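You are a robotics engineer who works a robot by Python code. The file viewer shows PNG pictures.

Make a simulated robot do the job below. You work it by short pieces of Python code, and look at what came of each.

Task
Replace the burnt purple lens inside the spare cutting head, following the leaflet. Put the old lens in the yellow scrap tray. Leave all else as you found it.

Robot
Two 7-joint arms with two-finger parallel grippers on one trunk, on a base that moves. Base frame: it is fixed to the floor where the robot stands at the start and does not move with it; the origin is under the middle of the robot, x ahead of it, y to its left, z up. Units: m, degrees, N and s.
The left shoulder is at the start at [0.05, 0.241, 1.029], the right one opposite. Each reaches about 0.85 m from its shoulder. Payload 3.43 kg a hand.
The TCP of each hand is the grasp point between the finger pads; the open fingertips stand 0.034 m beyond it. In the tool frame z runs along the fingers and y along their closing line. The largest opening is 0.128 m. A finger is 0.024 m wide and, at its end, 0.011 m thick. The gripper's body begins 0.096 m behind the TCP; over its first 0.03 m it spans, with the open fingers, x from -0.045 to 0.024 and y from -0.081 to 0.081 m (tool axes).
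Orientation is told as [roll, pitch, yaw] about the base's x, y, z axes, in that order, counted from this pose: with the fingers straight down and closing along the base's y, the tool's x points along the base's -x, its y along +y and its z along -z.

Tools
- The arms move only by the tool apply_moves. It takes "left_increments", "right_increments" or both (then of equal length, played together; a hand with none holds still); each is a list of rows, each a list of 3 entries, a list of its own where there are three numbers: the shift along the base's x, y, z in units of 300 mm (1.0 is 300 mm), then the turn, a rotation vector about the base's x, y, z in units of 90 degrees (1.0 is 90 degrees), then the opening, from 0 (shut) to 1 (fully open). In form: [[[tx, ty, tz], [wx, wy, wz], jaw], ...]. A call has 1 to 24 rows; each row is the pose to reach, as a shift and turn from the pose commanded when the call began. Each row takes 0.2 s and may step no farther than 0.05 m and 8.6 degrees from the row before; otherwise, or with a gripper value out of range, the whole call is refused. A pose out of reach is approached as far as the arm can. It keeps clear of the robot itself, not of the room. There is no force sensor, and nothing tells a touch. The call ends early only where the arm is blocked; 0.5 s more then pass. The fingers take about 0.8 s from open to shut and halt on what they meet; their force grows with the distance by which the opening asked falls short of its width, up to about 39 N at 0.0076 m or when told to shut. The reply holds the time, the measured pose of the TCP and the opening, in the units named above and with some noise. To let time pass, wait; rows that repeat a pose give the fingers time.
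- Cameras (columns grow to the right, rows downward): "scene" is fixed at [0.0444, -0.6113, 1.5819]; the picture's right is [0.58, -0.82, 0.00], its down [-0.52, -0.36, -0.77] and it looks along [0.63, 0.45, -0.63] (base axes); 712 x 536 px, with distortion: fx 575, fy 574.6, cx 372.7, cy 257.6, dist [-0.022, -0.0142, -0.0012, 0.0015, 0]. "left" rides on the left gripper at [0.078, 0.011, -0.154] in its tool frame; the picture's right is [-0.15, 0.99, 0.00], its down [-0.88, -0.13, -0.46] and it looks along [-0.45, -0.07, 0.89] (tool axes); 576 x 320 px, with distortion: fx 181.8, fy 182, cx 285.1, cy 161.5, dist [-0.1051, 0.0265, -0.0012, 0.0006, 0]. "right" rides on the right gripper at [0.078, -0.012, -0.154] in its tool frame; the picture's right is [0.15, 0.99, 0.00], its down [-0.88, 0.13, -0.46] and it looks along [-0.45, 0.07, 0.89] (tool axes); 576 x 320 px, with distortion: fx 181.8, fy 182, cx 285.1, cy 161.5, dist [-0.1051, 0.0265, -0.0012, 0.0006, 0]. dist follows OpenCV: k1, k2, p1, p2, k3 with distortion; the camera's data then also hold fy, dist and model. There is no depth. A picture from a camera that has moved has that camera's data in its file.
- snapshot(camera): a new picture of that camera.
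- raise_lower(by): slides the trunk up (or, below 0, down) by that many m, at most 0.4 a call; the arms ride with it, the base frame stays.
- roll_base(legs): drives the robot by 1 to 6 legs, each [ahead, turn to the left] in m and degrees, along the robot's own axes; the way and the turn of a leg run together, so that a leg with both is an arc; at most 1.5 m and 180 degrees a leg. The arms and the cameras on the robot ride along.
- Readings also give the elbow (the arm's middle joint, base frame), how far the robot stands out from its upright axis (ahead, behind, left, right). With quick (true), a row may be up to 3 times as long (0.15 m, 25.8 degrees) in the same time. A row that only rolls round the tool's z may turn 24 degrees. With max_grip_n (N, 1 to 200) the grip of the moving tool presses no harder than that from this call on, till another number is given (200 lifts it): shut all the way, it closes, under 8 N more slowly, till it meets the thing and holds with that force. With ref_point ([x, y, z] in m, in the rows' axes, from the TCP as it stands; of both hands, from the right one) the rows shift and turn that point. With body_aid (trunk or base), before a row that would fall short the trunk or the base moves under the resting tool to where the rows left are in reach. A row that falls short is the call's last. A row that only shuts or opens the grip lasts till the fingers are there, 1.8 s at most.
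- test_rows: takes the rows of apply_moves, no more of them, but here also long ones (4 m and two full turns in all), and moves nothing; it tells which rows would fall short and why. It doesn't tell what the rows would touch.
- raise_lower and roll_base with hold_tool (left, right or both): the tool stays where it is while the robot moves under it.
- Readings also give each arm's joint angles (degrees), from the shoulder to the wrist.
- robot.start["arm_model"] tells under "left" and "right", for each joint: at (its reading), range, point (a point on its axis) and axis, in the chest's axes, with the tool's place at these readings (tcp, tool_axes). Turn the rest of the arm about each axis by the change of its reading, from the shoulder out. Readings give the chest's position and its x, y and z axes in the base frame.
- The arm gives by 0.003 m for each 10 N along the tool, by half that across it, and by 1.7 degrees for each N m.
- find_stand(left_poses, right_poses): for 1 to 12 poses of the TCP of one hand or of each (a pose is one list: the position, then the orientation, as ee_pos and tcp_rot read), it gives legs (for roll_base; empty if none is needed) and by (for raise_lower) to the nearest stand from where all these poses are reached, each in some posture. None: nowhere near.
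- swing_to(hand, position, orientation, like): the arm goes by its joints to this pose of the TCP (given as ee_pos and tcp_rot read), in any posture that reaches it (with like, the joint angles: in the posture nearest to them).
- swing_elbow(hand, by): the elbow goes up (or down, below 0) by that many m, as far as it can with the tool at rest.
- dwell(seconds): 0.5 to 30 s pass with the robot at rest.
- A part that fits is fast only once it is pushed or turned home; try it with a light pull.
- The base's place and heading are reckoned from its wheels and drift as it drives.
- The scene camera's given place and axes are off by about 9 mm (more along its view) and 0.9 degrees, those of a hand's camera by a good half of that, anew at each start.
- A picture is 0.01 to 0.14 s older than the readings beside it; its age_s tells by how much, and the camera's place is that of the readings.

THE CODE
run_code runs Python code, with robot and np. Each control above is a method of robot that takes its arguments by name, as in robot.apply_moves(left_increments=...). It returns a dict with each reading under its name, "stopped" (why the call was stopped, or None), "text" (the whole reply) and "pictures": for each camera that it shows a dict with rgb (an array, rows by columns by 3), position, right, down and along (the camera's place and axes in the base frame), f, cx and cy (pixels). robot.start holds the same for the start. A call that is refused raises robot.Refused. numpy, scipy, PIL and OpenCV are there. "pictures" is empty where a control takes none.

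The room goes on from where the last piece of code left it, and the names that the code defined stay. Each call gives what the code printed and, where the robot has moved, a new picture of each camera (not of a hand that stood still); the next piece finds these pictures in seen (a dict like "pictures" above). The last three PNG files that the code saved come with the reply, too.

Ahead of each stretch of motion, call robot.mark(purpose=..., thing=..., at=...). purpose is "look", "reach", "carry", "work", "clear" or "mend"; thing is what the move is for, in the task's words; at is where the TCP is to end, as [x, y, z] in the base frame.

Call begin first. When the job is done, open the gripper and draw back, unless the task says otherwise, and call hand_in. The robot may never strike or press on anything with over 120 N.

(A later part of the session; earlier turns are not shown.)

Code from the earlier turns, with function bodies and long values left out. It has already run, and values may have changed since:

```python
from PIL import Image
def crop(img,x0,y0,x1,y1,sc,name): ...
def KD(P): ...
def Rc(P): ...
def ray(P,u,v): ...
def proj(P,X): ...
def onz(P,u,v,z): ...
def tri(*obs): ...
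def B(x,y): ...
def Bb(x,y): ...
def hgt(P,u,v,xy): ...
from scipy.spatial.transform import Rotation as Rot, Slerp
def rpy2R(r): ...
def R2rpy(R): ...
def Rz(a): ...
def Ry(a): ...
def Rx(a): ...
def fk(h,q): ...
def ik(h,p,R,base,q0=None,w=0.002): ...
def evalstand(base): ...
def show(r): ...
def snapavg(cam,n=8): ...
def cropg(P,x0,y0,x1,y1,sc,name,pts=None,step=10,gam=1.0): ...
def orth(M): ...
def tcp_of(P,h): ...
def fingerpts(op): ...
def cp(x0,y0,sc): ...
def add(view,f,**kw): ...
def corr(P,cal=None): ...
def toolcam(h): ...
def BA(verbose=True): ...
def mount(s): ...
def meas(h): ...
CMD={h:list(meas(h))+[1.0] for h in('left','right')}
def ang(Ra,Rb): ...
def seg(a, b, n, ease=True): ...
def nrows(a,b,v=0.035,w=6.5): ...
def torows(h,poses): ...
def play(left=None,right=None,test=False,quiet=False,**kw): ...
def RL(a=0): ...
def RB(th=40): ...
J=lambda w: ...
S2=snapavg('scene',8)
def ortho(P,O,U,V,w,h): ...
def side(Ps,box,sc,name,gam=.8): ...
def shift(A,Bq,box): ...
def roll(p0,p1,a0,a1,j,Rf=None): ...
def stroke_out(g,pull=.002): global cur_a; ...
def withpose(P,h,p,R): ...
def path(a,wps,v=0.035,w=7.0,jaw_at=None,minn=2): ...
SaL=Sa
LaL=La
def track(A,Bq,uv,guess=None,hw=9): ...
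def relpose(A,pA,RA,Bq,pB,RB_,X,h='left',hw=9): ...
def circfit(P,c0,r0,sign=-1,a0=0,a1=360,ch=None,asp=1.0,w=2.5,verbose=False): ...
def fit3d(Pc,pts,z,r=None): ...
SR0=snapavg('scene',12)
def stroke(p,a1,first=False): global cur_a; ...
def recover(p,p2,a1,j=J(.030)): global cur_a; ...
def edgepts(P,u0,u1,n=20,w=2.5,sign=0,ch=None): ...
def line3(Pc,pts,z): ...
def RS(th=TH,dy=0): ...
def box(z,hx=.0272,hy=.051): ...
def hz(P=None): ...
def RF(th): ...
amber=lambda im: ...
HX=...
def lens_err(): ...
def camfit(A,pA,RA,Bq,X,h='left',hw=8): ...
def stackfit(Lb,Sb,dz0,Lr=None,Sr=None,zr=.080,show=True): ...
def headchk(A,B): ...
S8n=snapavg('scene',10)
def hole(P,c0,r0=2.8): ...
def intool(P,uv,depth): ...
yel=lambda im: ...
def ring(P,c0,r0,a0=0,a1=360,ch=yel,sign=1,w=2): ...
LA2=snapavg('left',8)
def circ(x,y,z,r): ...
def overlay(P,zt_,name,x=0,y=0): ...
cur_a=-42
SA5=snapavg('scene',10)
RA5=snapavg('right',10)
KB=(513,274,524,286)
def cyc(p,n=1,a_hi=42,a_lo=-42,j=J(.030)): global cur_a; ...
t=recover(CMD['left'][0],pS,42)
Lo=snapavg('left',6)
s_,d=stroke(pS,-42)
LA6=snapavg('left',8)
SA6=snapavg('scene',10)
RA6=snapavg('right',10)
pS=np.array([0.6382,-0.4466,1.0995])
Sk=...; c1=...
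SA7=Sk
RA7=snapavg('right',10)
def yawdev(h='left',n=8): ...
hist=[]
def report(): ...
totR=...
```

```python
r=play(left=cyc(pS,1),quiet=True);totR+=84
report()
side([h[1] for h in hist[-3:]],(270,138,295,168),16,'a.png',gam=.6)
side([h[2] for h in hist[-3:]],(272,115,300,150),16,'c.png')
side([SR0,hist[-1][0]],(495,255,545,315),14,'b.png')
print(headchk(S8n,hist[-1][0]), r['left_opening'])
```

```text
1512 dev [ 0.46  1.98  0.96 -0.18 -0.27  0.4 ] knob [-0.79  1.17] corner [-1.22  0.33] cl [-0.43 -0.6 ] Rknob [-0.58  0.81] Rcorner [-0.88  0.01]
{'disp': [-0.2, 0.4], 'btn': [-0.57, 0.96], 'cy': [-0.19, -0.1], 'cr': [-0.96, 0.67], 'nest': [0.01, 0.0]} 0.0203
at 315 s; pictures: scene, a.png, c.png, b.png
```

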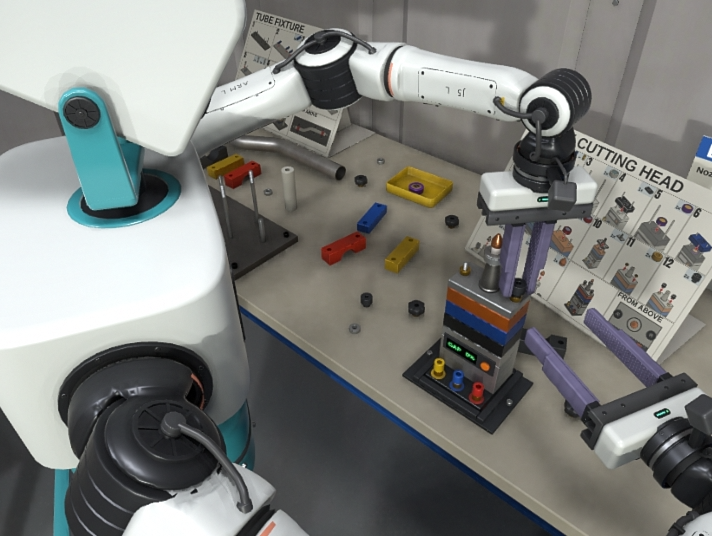

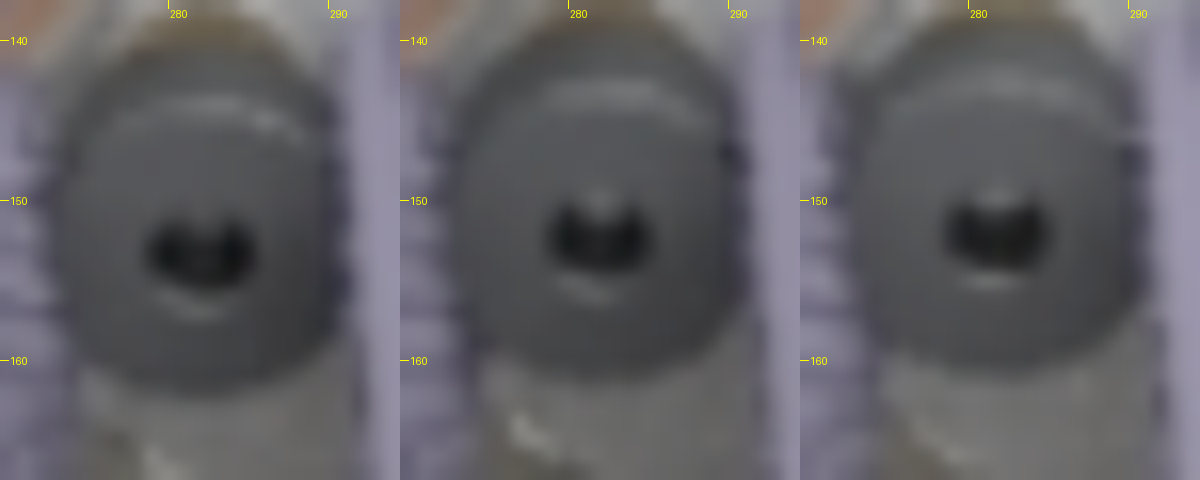

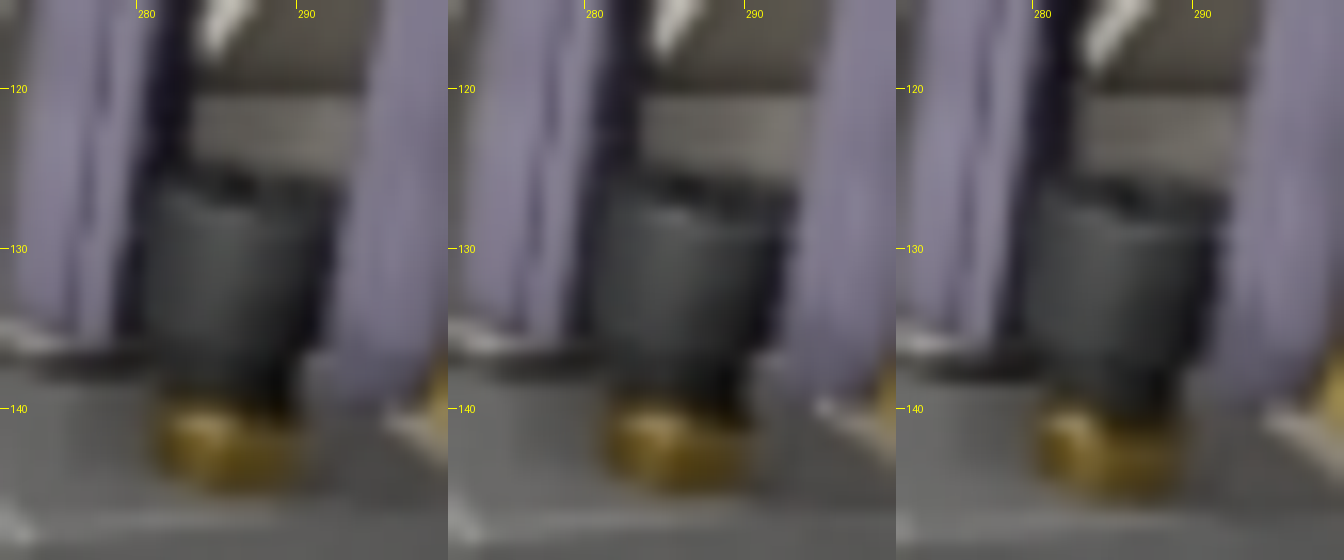

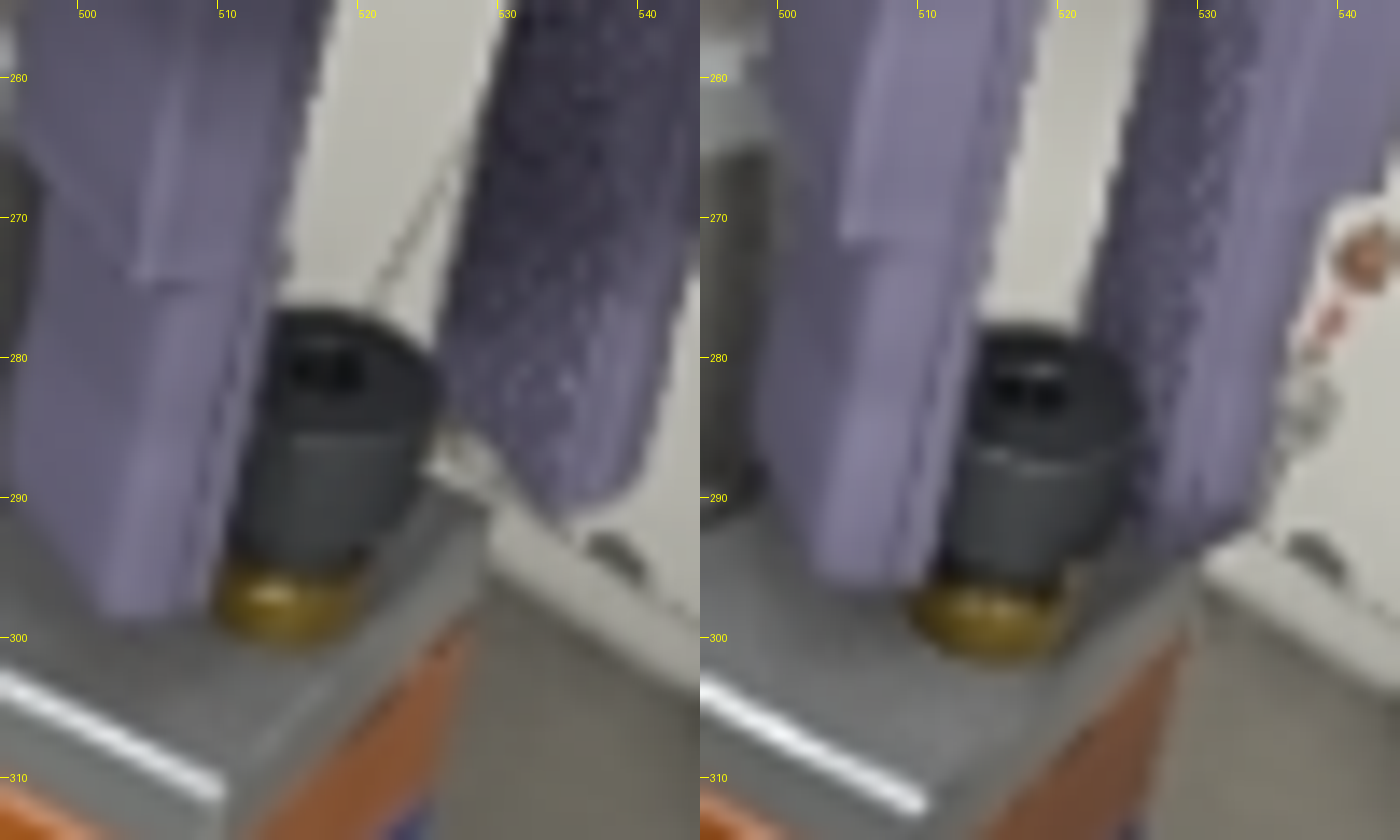

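```python
r=play(left=cyc(pS,1,a_hi=0),quiet=True);totR+=42
report()
A_,B_=hist[-2],hist[-1]
print('knob',shift(A_[0],B_[0],(514,276,523,289)),'corner',shift(A_[0],B_[0],(503,305,518,320)),'R',shift(A_[2],B_[2],(283,121,291,130)))
side([h[1] for h in hist[-3:]],(270,138,295,168),16,'a.png',gam=.6)
side([h[0] for h in hist[-3:]],(503,270,533,305),16,'b.png',gam=.6)
print(headchk(S8n,hist[-1][0]), r['left_opening'])
```

```text
1554 dev [ 0.4   2.07  0.72 -0.2  -0.08  0.71] knob [-0.97  1.02] corner [-1.14  0.37] cl [-0.4  -0.56] Rknob [-0.5   0.82] Rcorner [-0.89  0.12]
knob (array([-0.14, -0.07]), 0.993) corner (array([0.06, 0.01]), 0.997) R (array([0.08, 0.06]), 0.99)
{'disp': [-0.21, 0.4], 'btn': [-0.57, 0.94], 'cy': [-0.16, -0.12], 'cr': [-0.94, 0.65], 'nest': [0.0, -0.0]} 0.0203
at 317 s; pictures: scene, a.png, b.png
```

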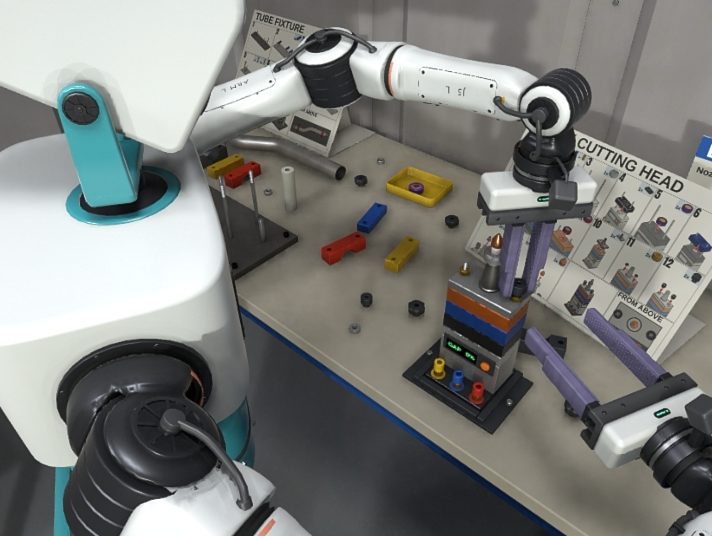

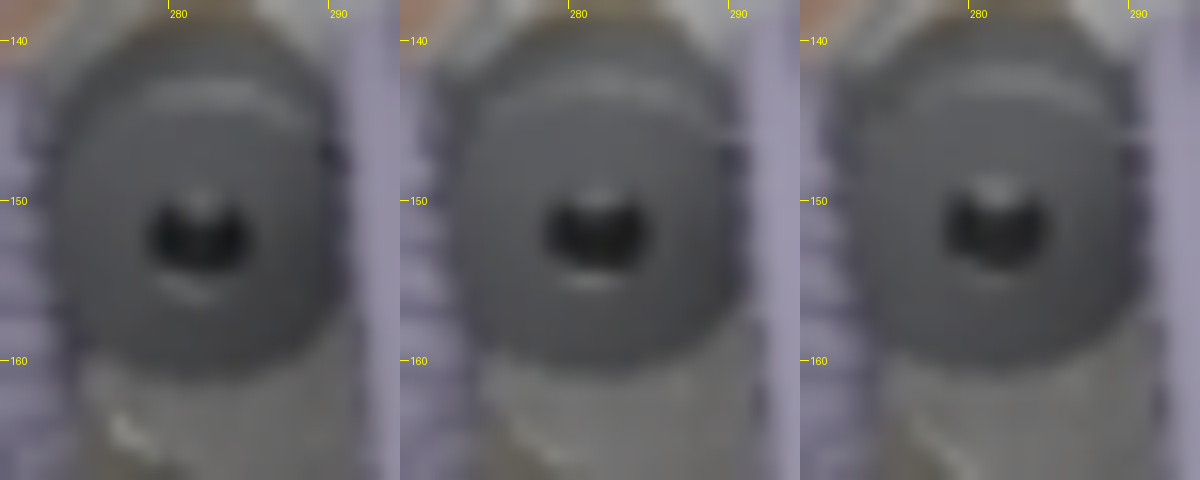

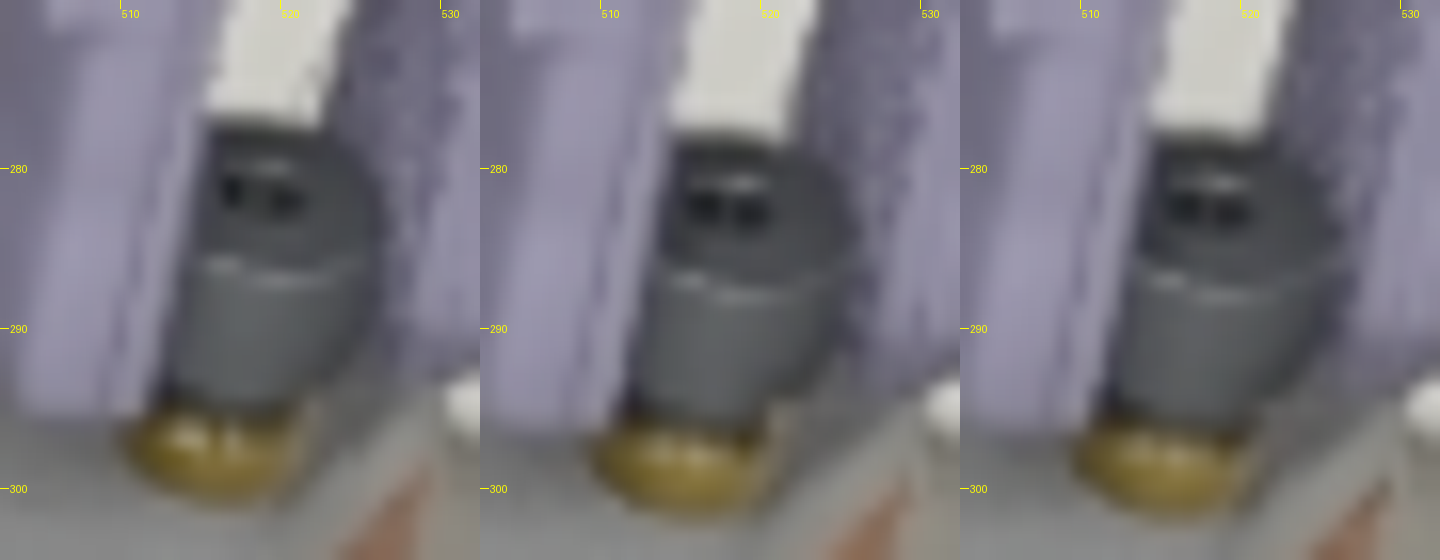

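```python
r=play(left=[(pS+[0,0,.0032],RL(-41.3),0.0)],quiet=True)
report()
A_,B_=hist[-2],hist[-1]
print('knob',shift(A_[0],B_[0],(514,276,523,289)),'corner',shift(A_[0],B_[0],(503,305,518,320)),'R',shift(A_[2],B_[2],(283,121,291,130)))
```

```text
1554 dev [ 0.3   2.16 -2.45 -0.21 -0.1  -0.07] knob [-0.94  1.04] corner [-1.19  0.32] cl [-0.34 -0.66] Rknob [-0.63  0.51] Rcorner [-1.16 -0.26]
knob (array([0.03, 0.03]), 0.999) corner (array([-0.06, -0.02]), 0.998) R (array([-0.18, -0.26]), 0.96)
at 318 s; pictures: scene, right
```

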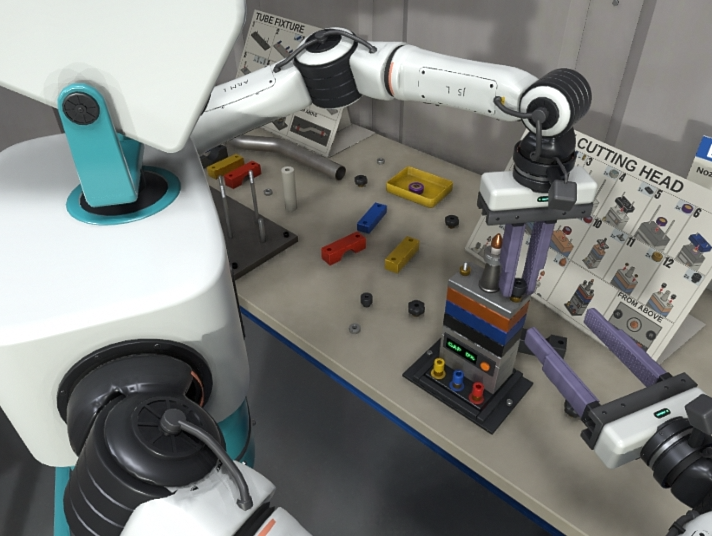

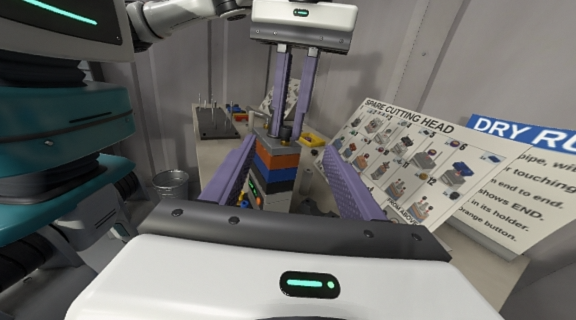

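```python
robot.mark(purpose='clear',thing='black knob on the right rod',at=[0.639,-0.444,1.18])
p0=CMD['left'][0].copy()
r=play(left=[(p0,RL(-41.3),J(.030))],quiet=True)
robot.mark(purpose='reach',thing='black knob for the left rod',at=[0.677,-0.171,0.898])
K1=np.array([0.678,-0.171,0.926])
rows=path(tuple(CMD['left']),[(p0+[0,-.001,.03],RL(-34)),((0.639,-0.444,1.18),RL(-28)),((0.642,-0.405,1.20),RL(-22)),((0.652,-0.32,1.17),RL(-14)),((0.672,-0.205,1.05),RL(-4)),(K1+[0,0,.04],RL(0)),(K1,RL(0))],v=.038,w=7,jaw_at=(.45,J(.036)))
for x in rows: print(np.round(x[0],4))
r=play(left=rows)
Lk=snapavg('left',8);SB0=snapavg('scene',10);RB0=snapavg('right',8)
side([Lk],(245,115,325,195),10,'a.png')
side([S2,SB0],(425,220,545,380),6,'b.png')
c1,_=hole(Lk,(281.5,146.5),2.5);print(c1,intool(Lk,c1,.046),intool(Lk,c1,.047))
```

```text
[ 0.6382 -0.4475  1.1172]
[ 0.6382 -0.4475  1.1385]
[ 0.6387 -0.4455  1.1704]
[ 0.6401 -0.4298  1.1929]
[ 0.6431 -0.3932  1.1991]
[ 0.6472 -0.3565  1.188 ]
[ 0.6518 -0.3212  1.1706]
[ 0.6567 -0.2896  1.1496]
[ 0.6619 -0.2596  1.1223]
[ 0.6668 -0.2331  1.0916]
[ 0.6709 -0.2113  1.0605]
[ 0.674  -0.1936  1.0305]
[ 0.6767 -0.1784  1.    ]
[ 0.678  -0.1712  0.9716]
[ 0.678  -0.171   0.9468]
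[ 0.678 -0.171  0.926]
t=322.5 left at [ 0.6764 -0.1683  0.9255] dev mm [-1.59  2.73 -0.47] rot dev [0.19 0.05 0.11] open 0.0362 q [101.5, 50.5, -114.3, 116.9, -90.2, 73.2, 3.0] chest z 1.218
[279.3322 149.1048] [-5.1998 -4.8033] [-5.6205 -4.8977]
at 322 s; pictures: scene, right, left, a.png, b.png
```

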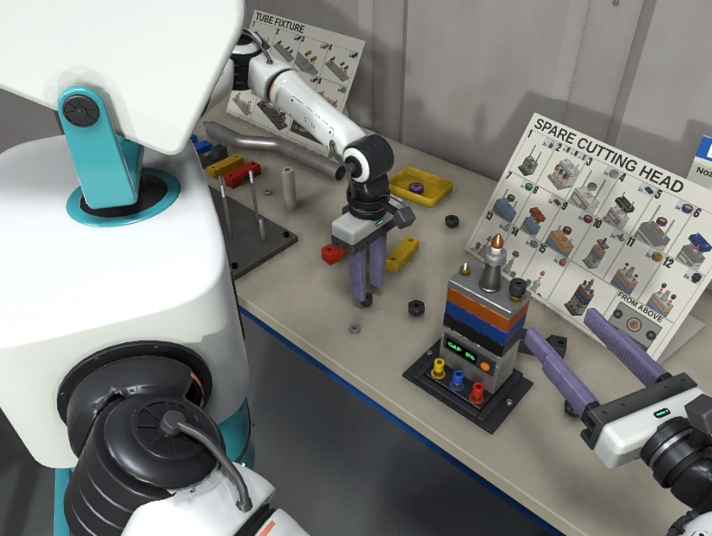

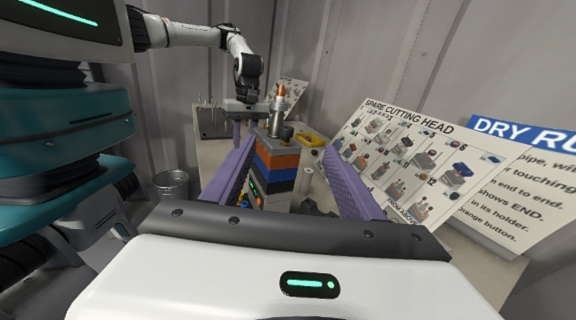

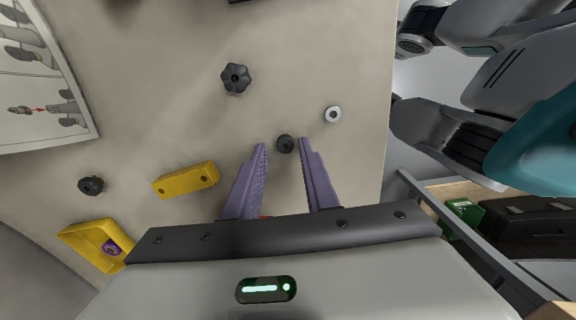

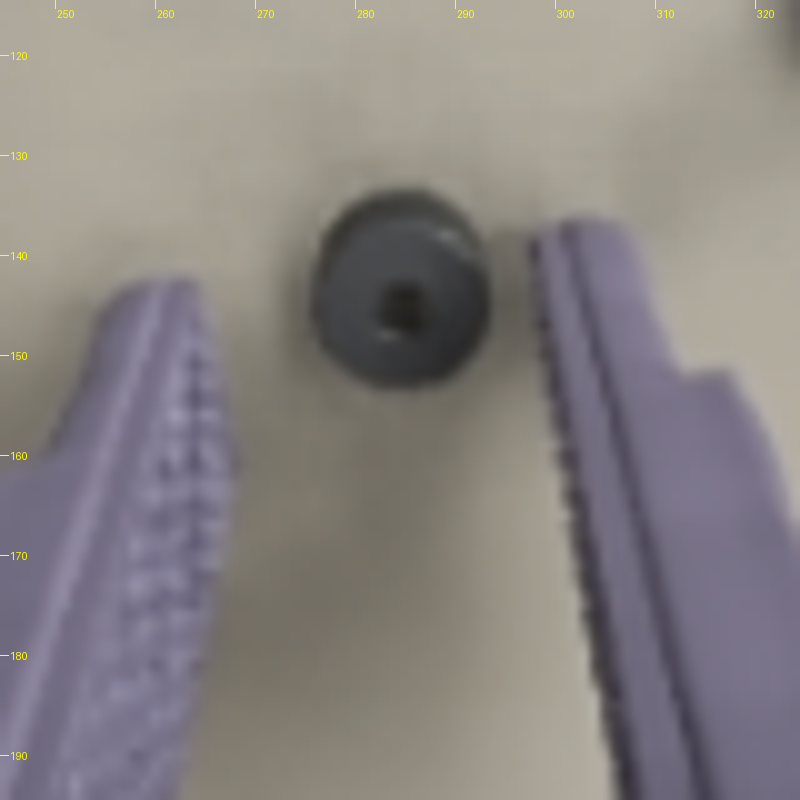

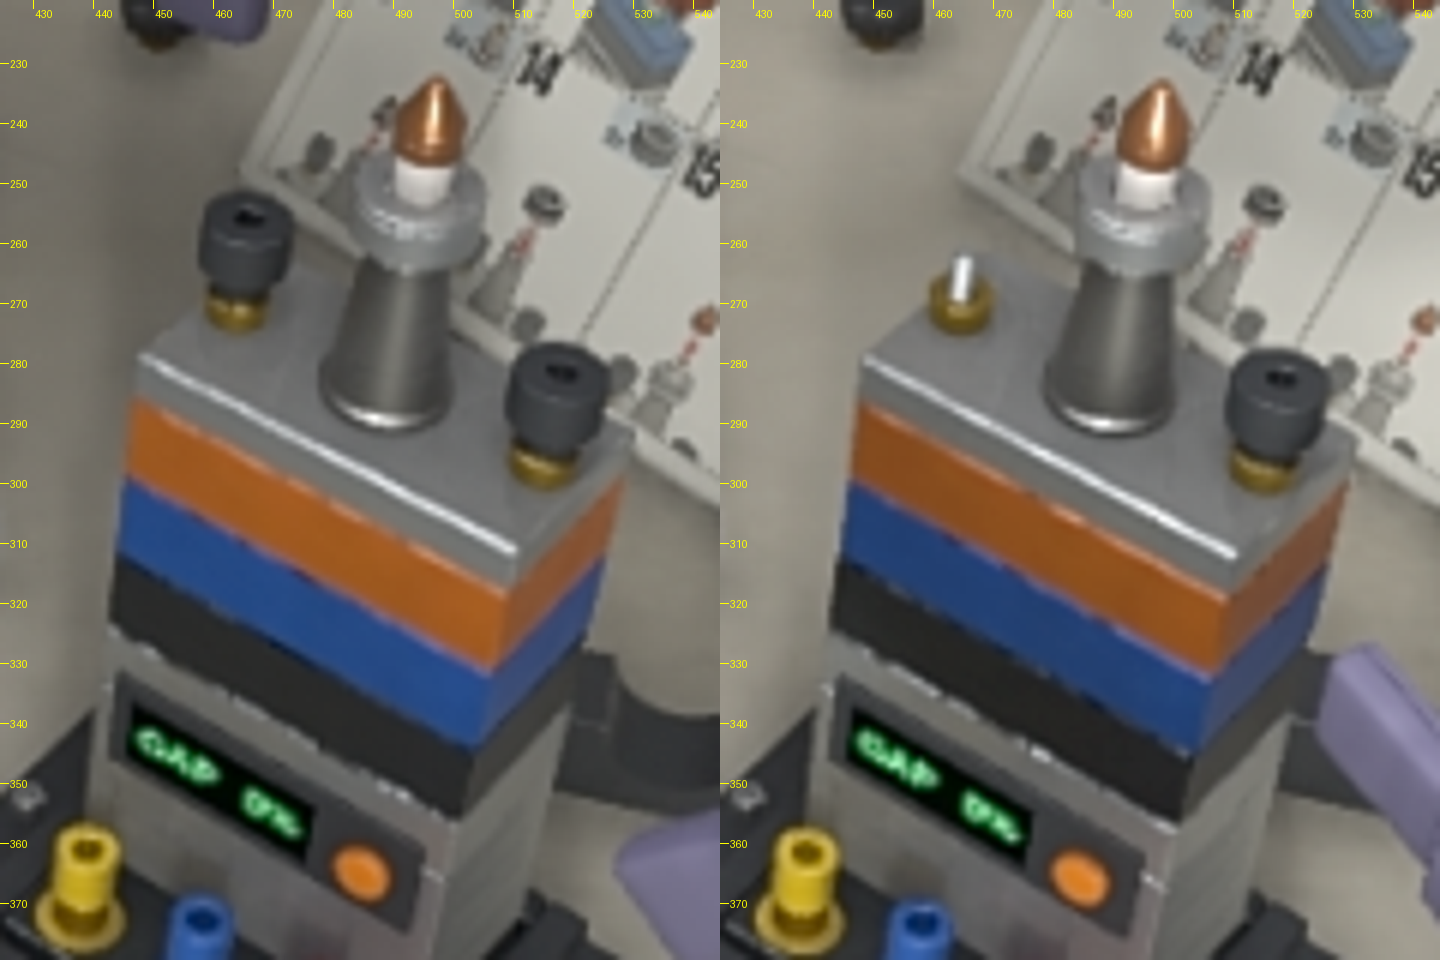

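```python
c1,rr=hole(Lk,(284.6,145.3),2.5);o=intool(Lk,c1,.046);print(c1,rr,o)
Rm=RL(0)
pk=K1+(Rm[:,0]*(o[0]-0.3)+Rm[:,1]*o[1])*.001*.85;pk[2]=.8982;print(pk)
r=play(left=path(tuple(CMD['left']),[(pk+[0,0,.014],Rm),(pk,Rm)],v=.012))
Lk2=snapavg('left',8)
c1,_=hole(Lk2,(282.4,154));print(c1,intool(Lk2,c1,.019))
side([Lk2],(245,115,325,195),10,'a.png')
```

```text
[284.6897 145.2279] 2.436176580920077 [-1.1533  2.3992]
[ 0.6761 -0.1696  0.8982]
t=323.4 left at [ 0.6765 -0.1689  0.8982] dev mm [0.4  0.68 0.01] rot dev [ 0.12  0.13 -0.03] open 0.0362 q [98.1, 49.8, -115.7, 116.1, -93.8, 70.4, 3.8] chest z 1.218
[283.4206 154.5296] [-0.7216  1.062 ]
at 323 s; pictures: scene, left, a.png
```

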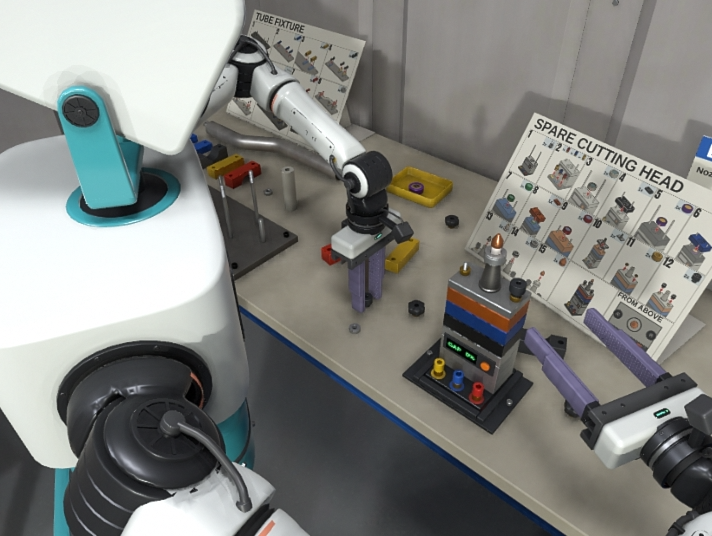

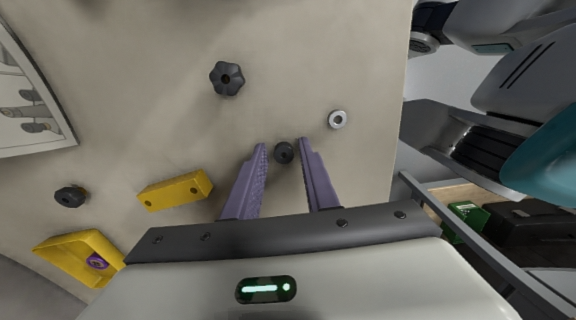

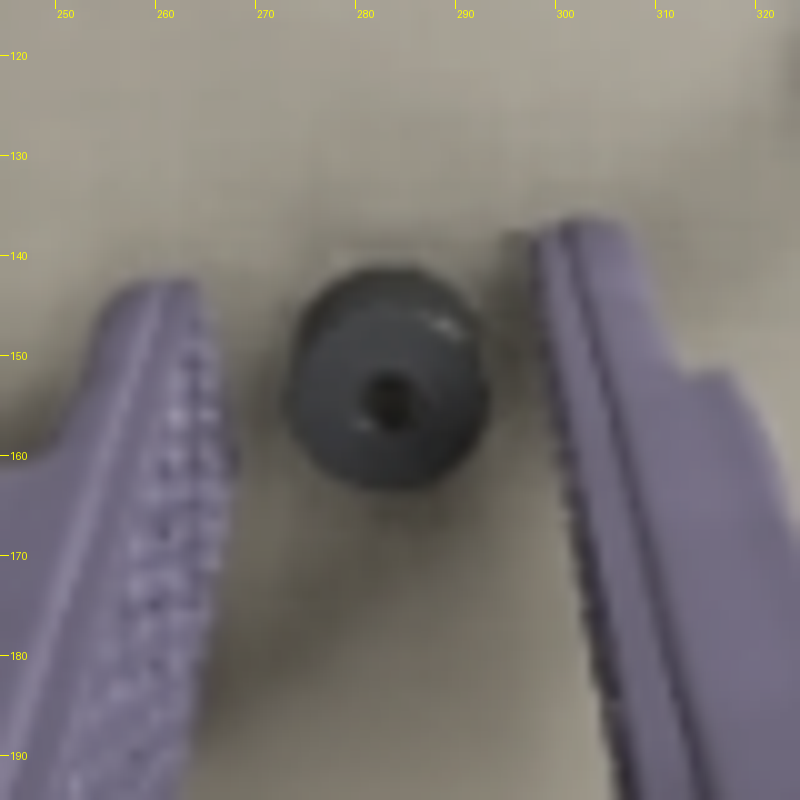

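```python
r=play(left=[(pk,RL(0),0.0)],max_grip_n=200)
robot.mark(purpose='carry',thing='black knob for the left rod',at=[0.645,-0.365,1.105])
AL=np.array([0.6445,-0.3645,1.148])
rows=path(tuple(CMD['left']),[(pk+[0,0,.06],RL(3)),((0.667,-0.215,1.08),RL(16)),((0.652,-0.305,1.16),RL(32)),((0.6455,-0.355,1.165),RL(40)),(AL,RL(42))],v=.035,w=7)
for x in rows: print(np.round(x[0],4))
if abs(r['left_opening']-.0205)<.002:
    r=play(left=rows)
    LB=snapavg('left',8);SB=snapavg('scene',10);RB_1=snapavg('right',8)
    Image.fromarray(np.hstack([overlay(LaL,1.130,'a.png'),overlay(LB,1.148,'a.png')])).save('a.png')
    side([SaL,SB],(440,210,520,300),9,'b.png')
    side([RB_1],(240,60,310,150),10,'c.png')
    c1,_=hole(LB,(282.4,154.4));print(c1,intool(LB,c1,.019))
```

```text
t=324.1 left at [ 0.6755 -0.1676  0.8986] dev mm [-0.56  1.94  0.37] rot dev [0.09 0.14 0.15] open 0.0207 q [98.1, 50.0, -115.7, 116.3, -93.9, 70.4, 3.9] chest z 1.218
[ 0.6761 -0.1696  0.9176]
[ 0.6761 -0.1696  0.9418]
[ 0.676  -0.1702  0.9696]
[ 0.6746 -0.1767  1.001 ]
[ 0.6719 -0.1898  1.0341]
[ 0.6686 -0.2066  1.066 ]
[ 0.6652 -0.2249  1.095 ]
[ 0.6609 -0.249   1.1242]
[ 0.6564 -0.2765  1.1477]
[ 0.6522 -0.3037  1.1597]
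[ 0.6482 -0.3333  1.1637]
[ 0.6455 -0.3553  1.165 ]
[ 0.6445 -0.3645  1.148 ]
t=327.1 left at [ 0.6429 -0.3634  1.1481] dev mm [-1.61  1.05  0.12] rot dev [ 0.09  0.02 -0.  ] open 0.0207 q [119.4, 13.1, -101.8, 77.3, -61.1, 92.2, 41.8] chest z 1.2199
[282.1587 154.4003] [-0.3698 -0.2519]
at 327 s; pictures: scene, left, a.png, b.png, c.png
```

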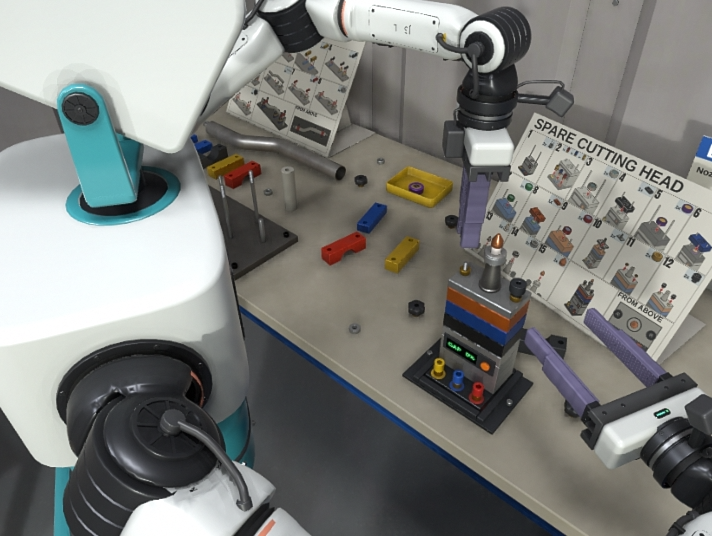

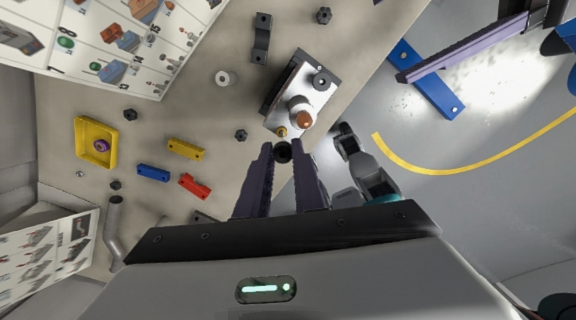

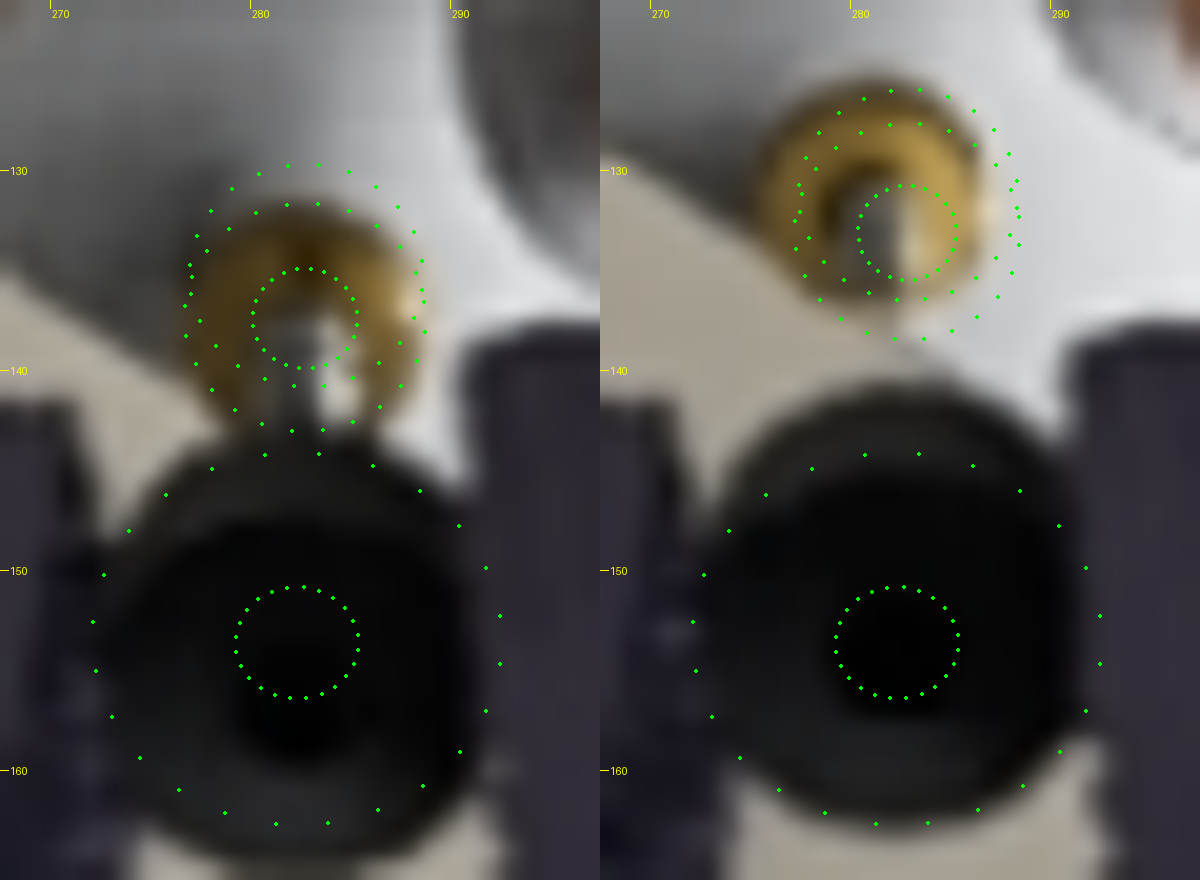

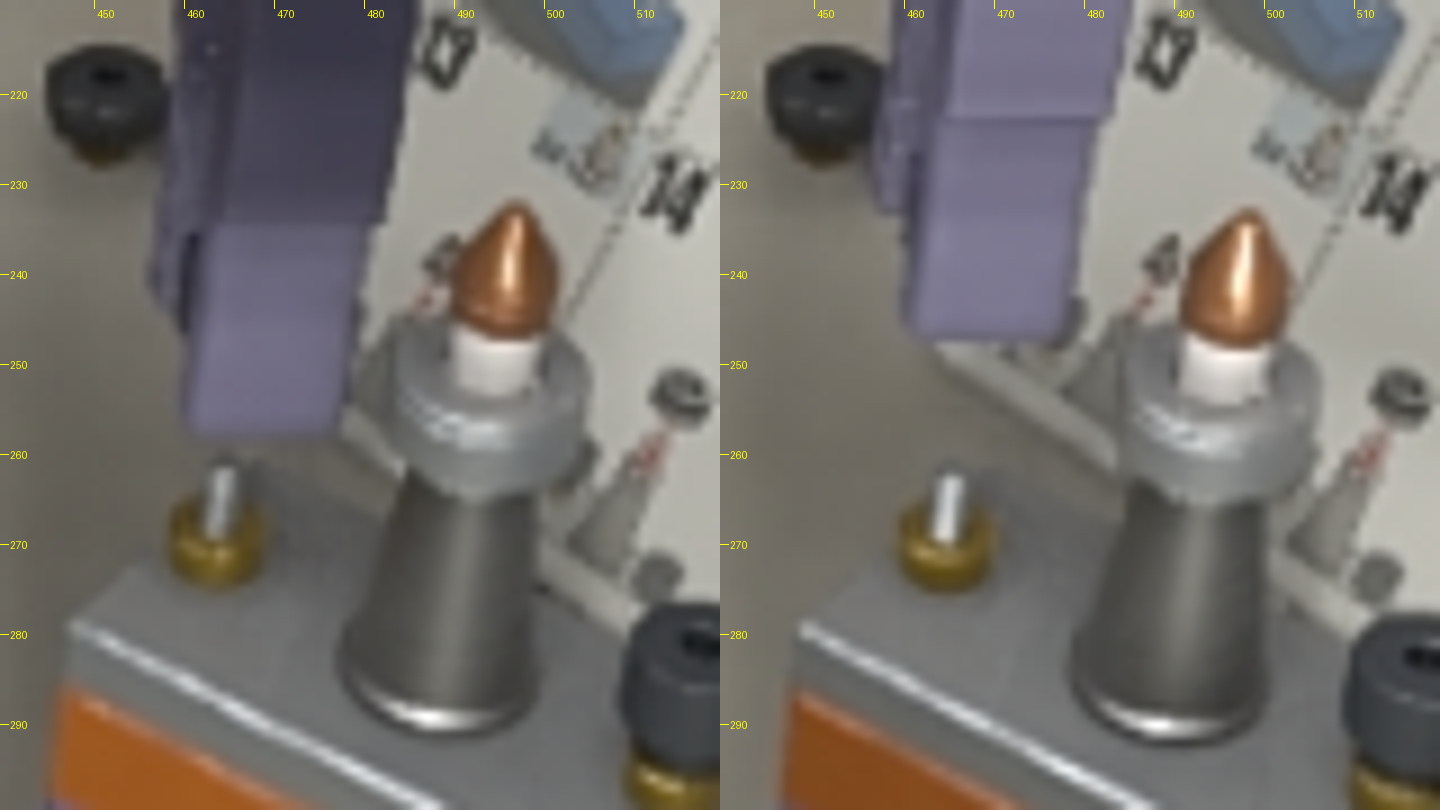

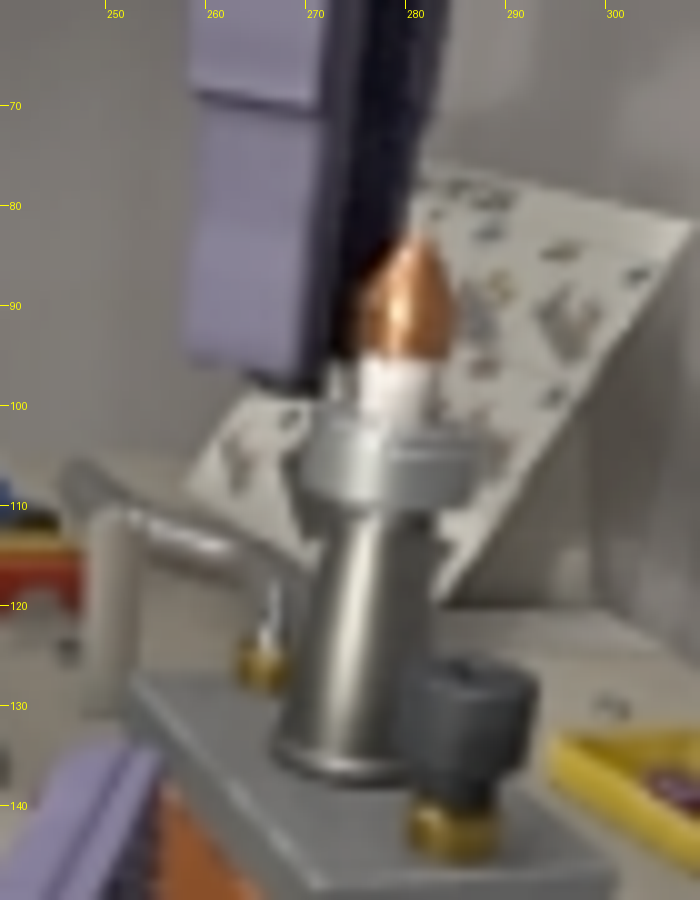

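```python
cc,rr=ring(LB,(281,131.5),5.5,130,410);o=intool(LB,cc,1.148-1.055);print(cc,rr,o)
Rm=RL(42)
B2=AL+(Rm[:,0]*(o[0]+0.0)+Rm[:,1]*(o[1]+.6))*.001*.85;B2[2]=1.121;print(B2)
r=play(left=path(tuple(CMD['left']),[(B2+[0,0,.016],Rm),(B2,Rm)],v=.010))
LB2=snapavg('left',10);SB2=snapavg('scene',10);RB2=snapavg('right',10)
Image.fromarray(np.hstack([overlay(LA2,1.122,'a.png'),overlay(LB2,1.121,'a.png')])).save('a.png')
side([SB2],(445,230,495,290),14,'b.png')
side([RB2],(245,90,290,140),18,'c.png')
cc,rr=ring(LB2,(282.4,138),6,165,380);print(cc,rr,[np.round(intool(LB2,cc,1.121+d-1.055),2) for d in(-.002,0,.002)])
print(headchk(SB0,SB2))
```

```text
[281.1096 132.0107] 5.442068757269941 [ 0.9368 -2.4369]
[ 0.6462 -0.3642  1.121 ]
t=328.2 left at [ 0.6452 -0.3634  1.1204] dev mm [-1.04  0.83 -0.58] rot dev [-0.03  0.09 -0.15] open 0.0207 q [117.1, 14.1, -103.0, 80.0, -63.1, 89.2, 42.5] chest z 1.2199
[282.9111 138.7937] 6.297985576926662 [array([0.8 , 0.39]), array([0.08, 0.26]), array([-0.64,  0.13])]
{'disp': [0.0, 0.0], 'btn': [-0.0, 0.02], 'cy': [0.0, -0.01], 'cr': [-0.0, 0.02], 'nest': [0.0, -0.0]}
at 328 s; pictures: scene, right, left, a.png, b.png, c.png
```

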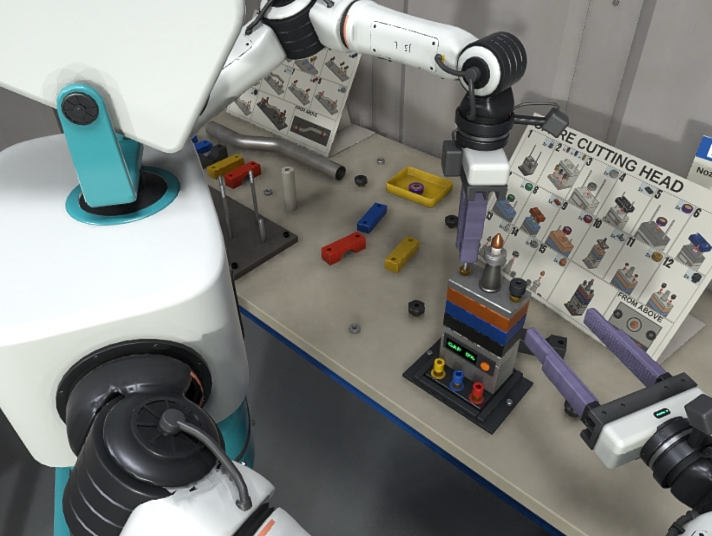

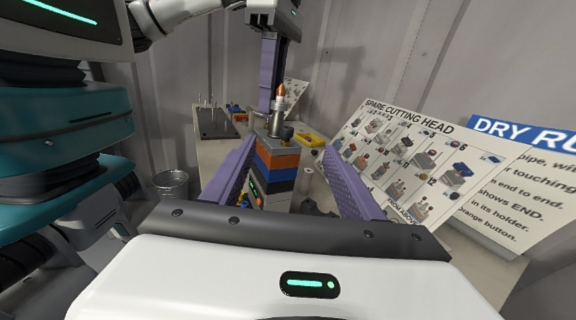

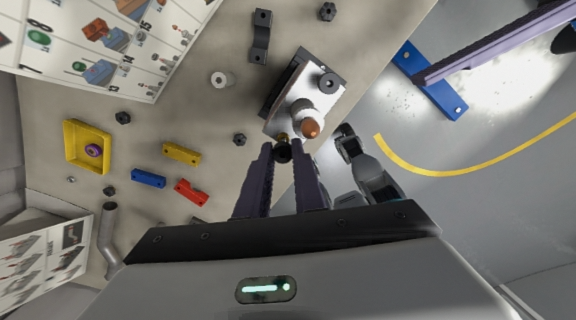

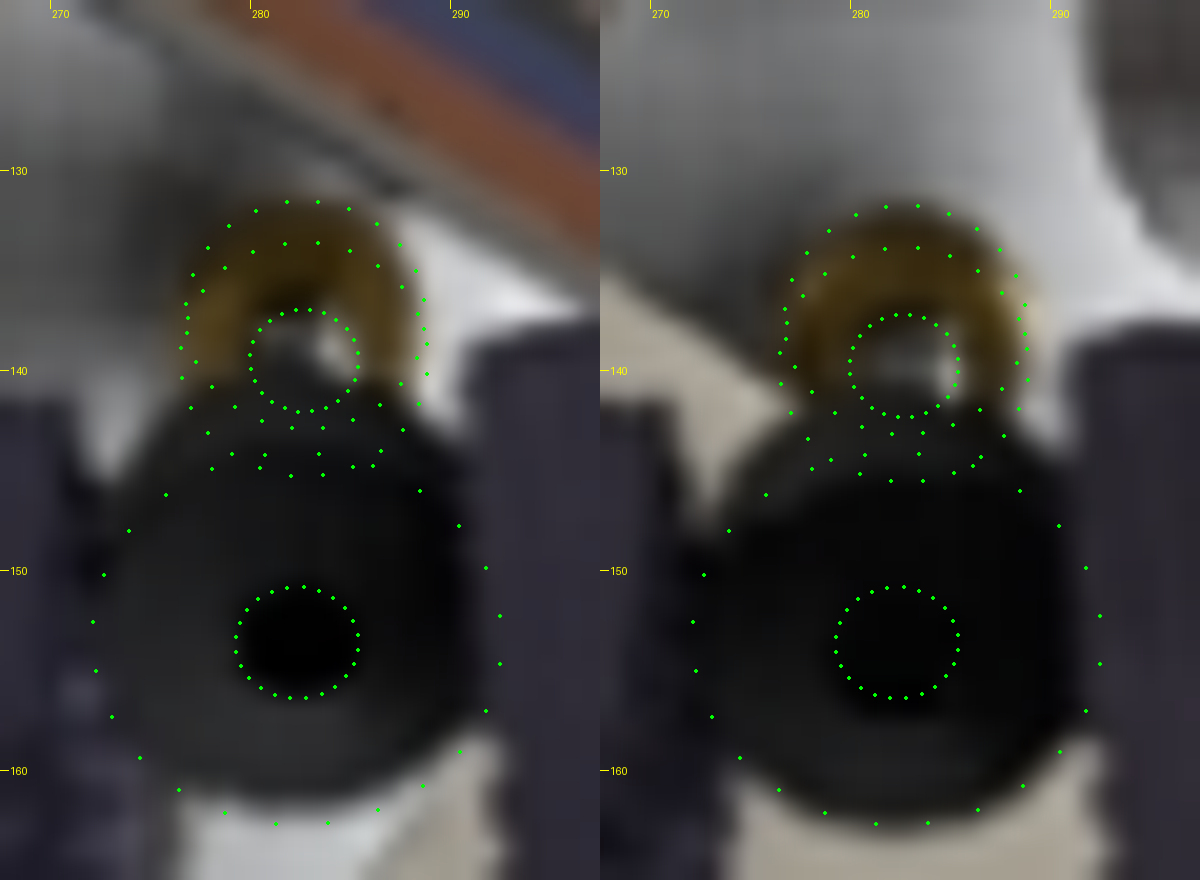

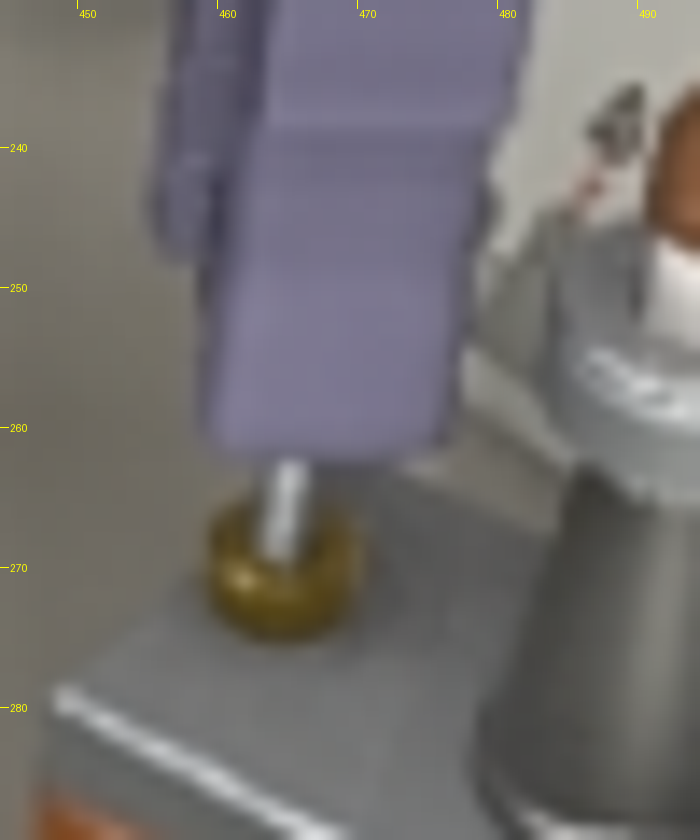

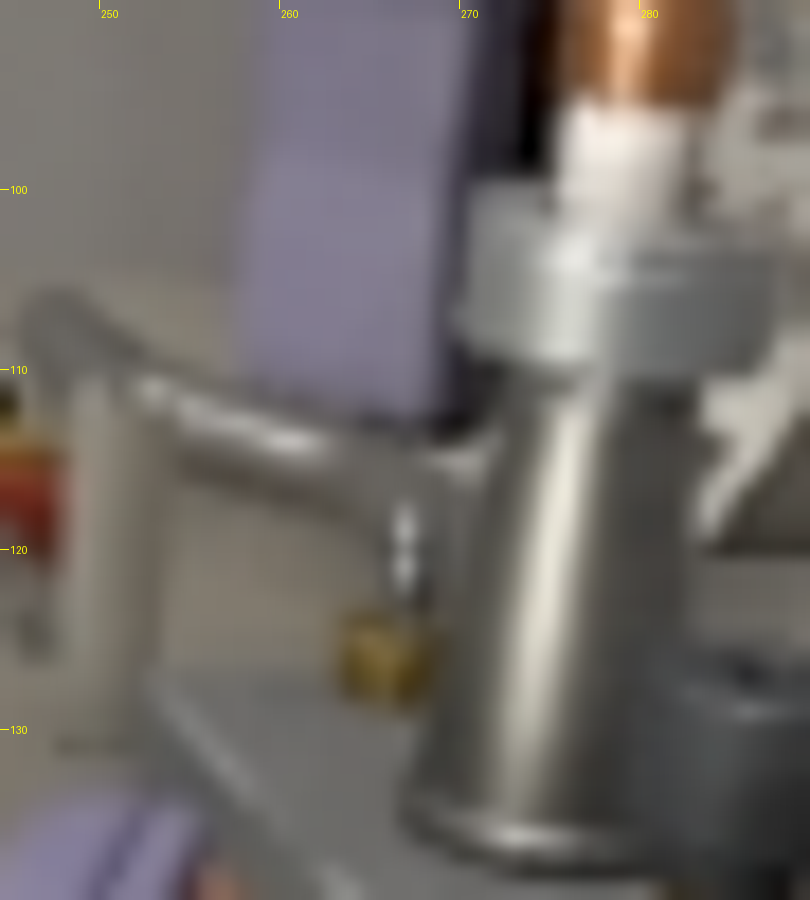

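```python
B3=B2+Rm[:,0]*.0002+Rm[:,1]*.0005;B3[2]=1.1045;print(B3)
r=play(left=seg(tuple(CMD['left']),(B3,Rm,0.0),5))
LB3=snapavg('left',8);SB3=snapavg('scene',10);RB3=snapavg('right',10)
print(headchk(SB0,SB3))
c1,_=hole(LB3,(282.4,154.4));print(c1)
print(relpose(LB2,B2,RL(42),LB3,B3,RL(42),HX,'left'))
side([LB2,LB3],(268,122,298,166),20,'a.png',gam=.7)
side([RB2,RB3],(245,90,290,140),16,'c.png')
side([SB2,SB3],(445,230,495,290),14,'b.png')
```

```text
[ 0.6459 -0.3647  1.1045]
t=329.5 left at [ 0.6467 -0.3639  1.1051] dev mm [0.76 0.78 0.62] rot dev [-0.13  0.1  -0.1 ] open 0.0207 q [115.7, 14.3, -103.7, 81.0, -64.2, 87.5, 43.0] chest z 1.2199
{'disp': [0.01, -0.01], 'btn': [-0.01, 0.02], 'cy': [0.01, 0.02], 'cr': [-0.0, -0.0], 'nest': [-0.0, -0.0]}
[282.118 154.266]
(array([ 0.02, -0.39, -1.26]), array([-0.1 , -0.13, -0.1 ]), 12, 0.52)
at 330 s; pictures: scene, left, a.png, c.png, b.png
```

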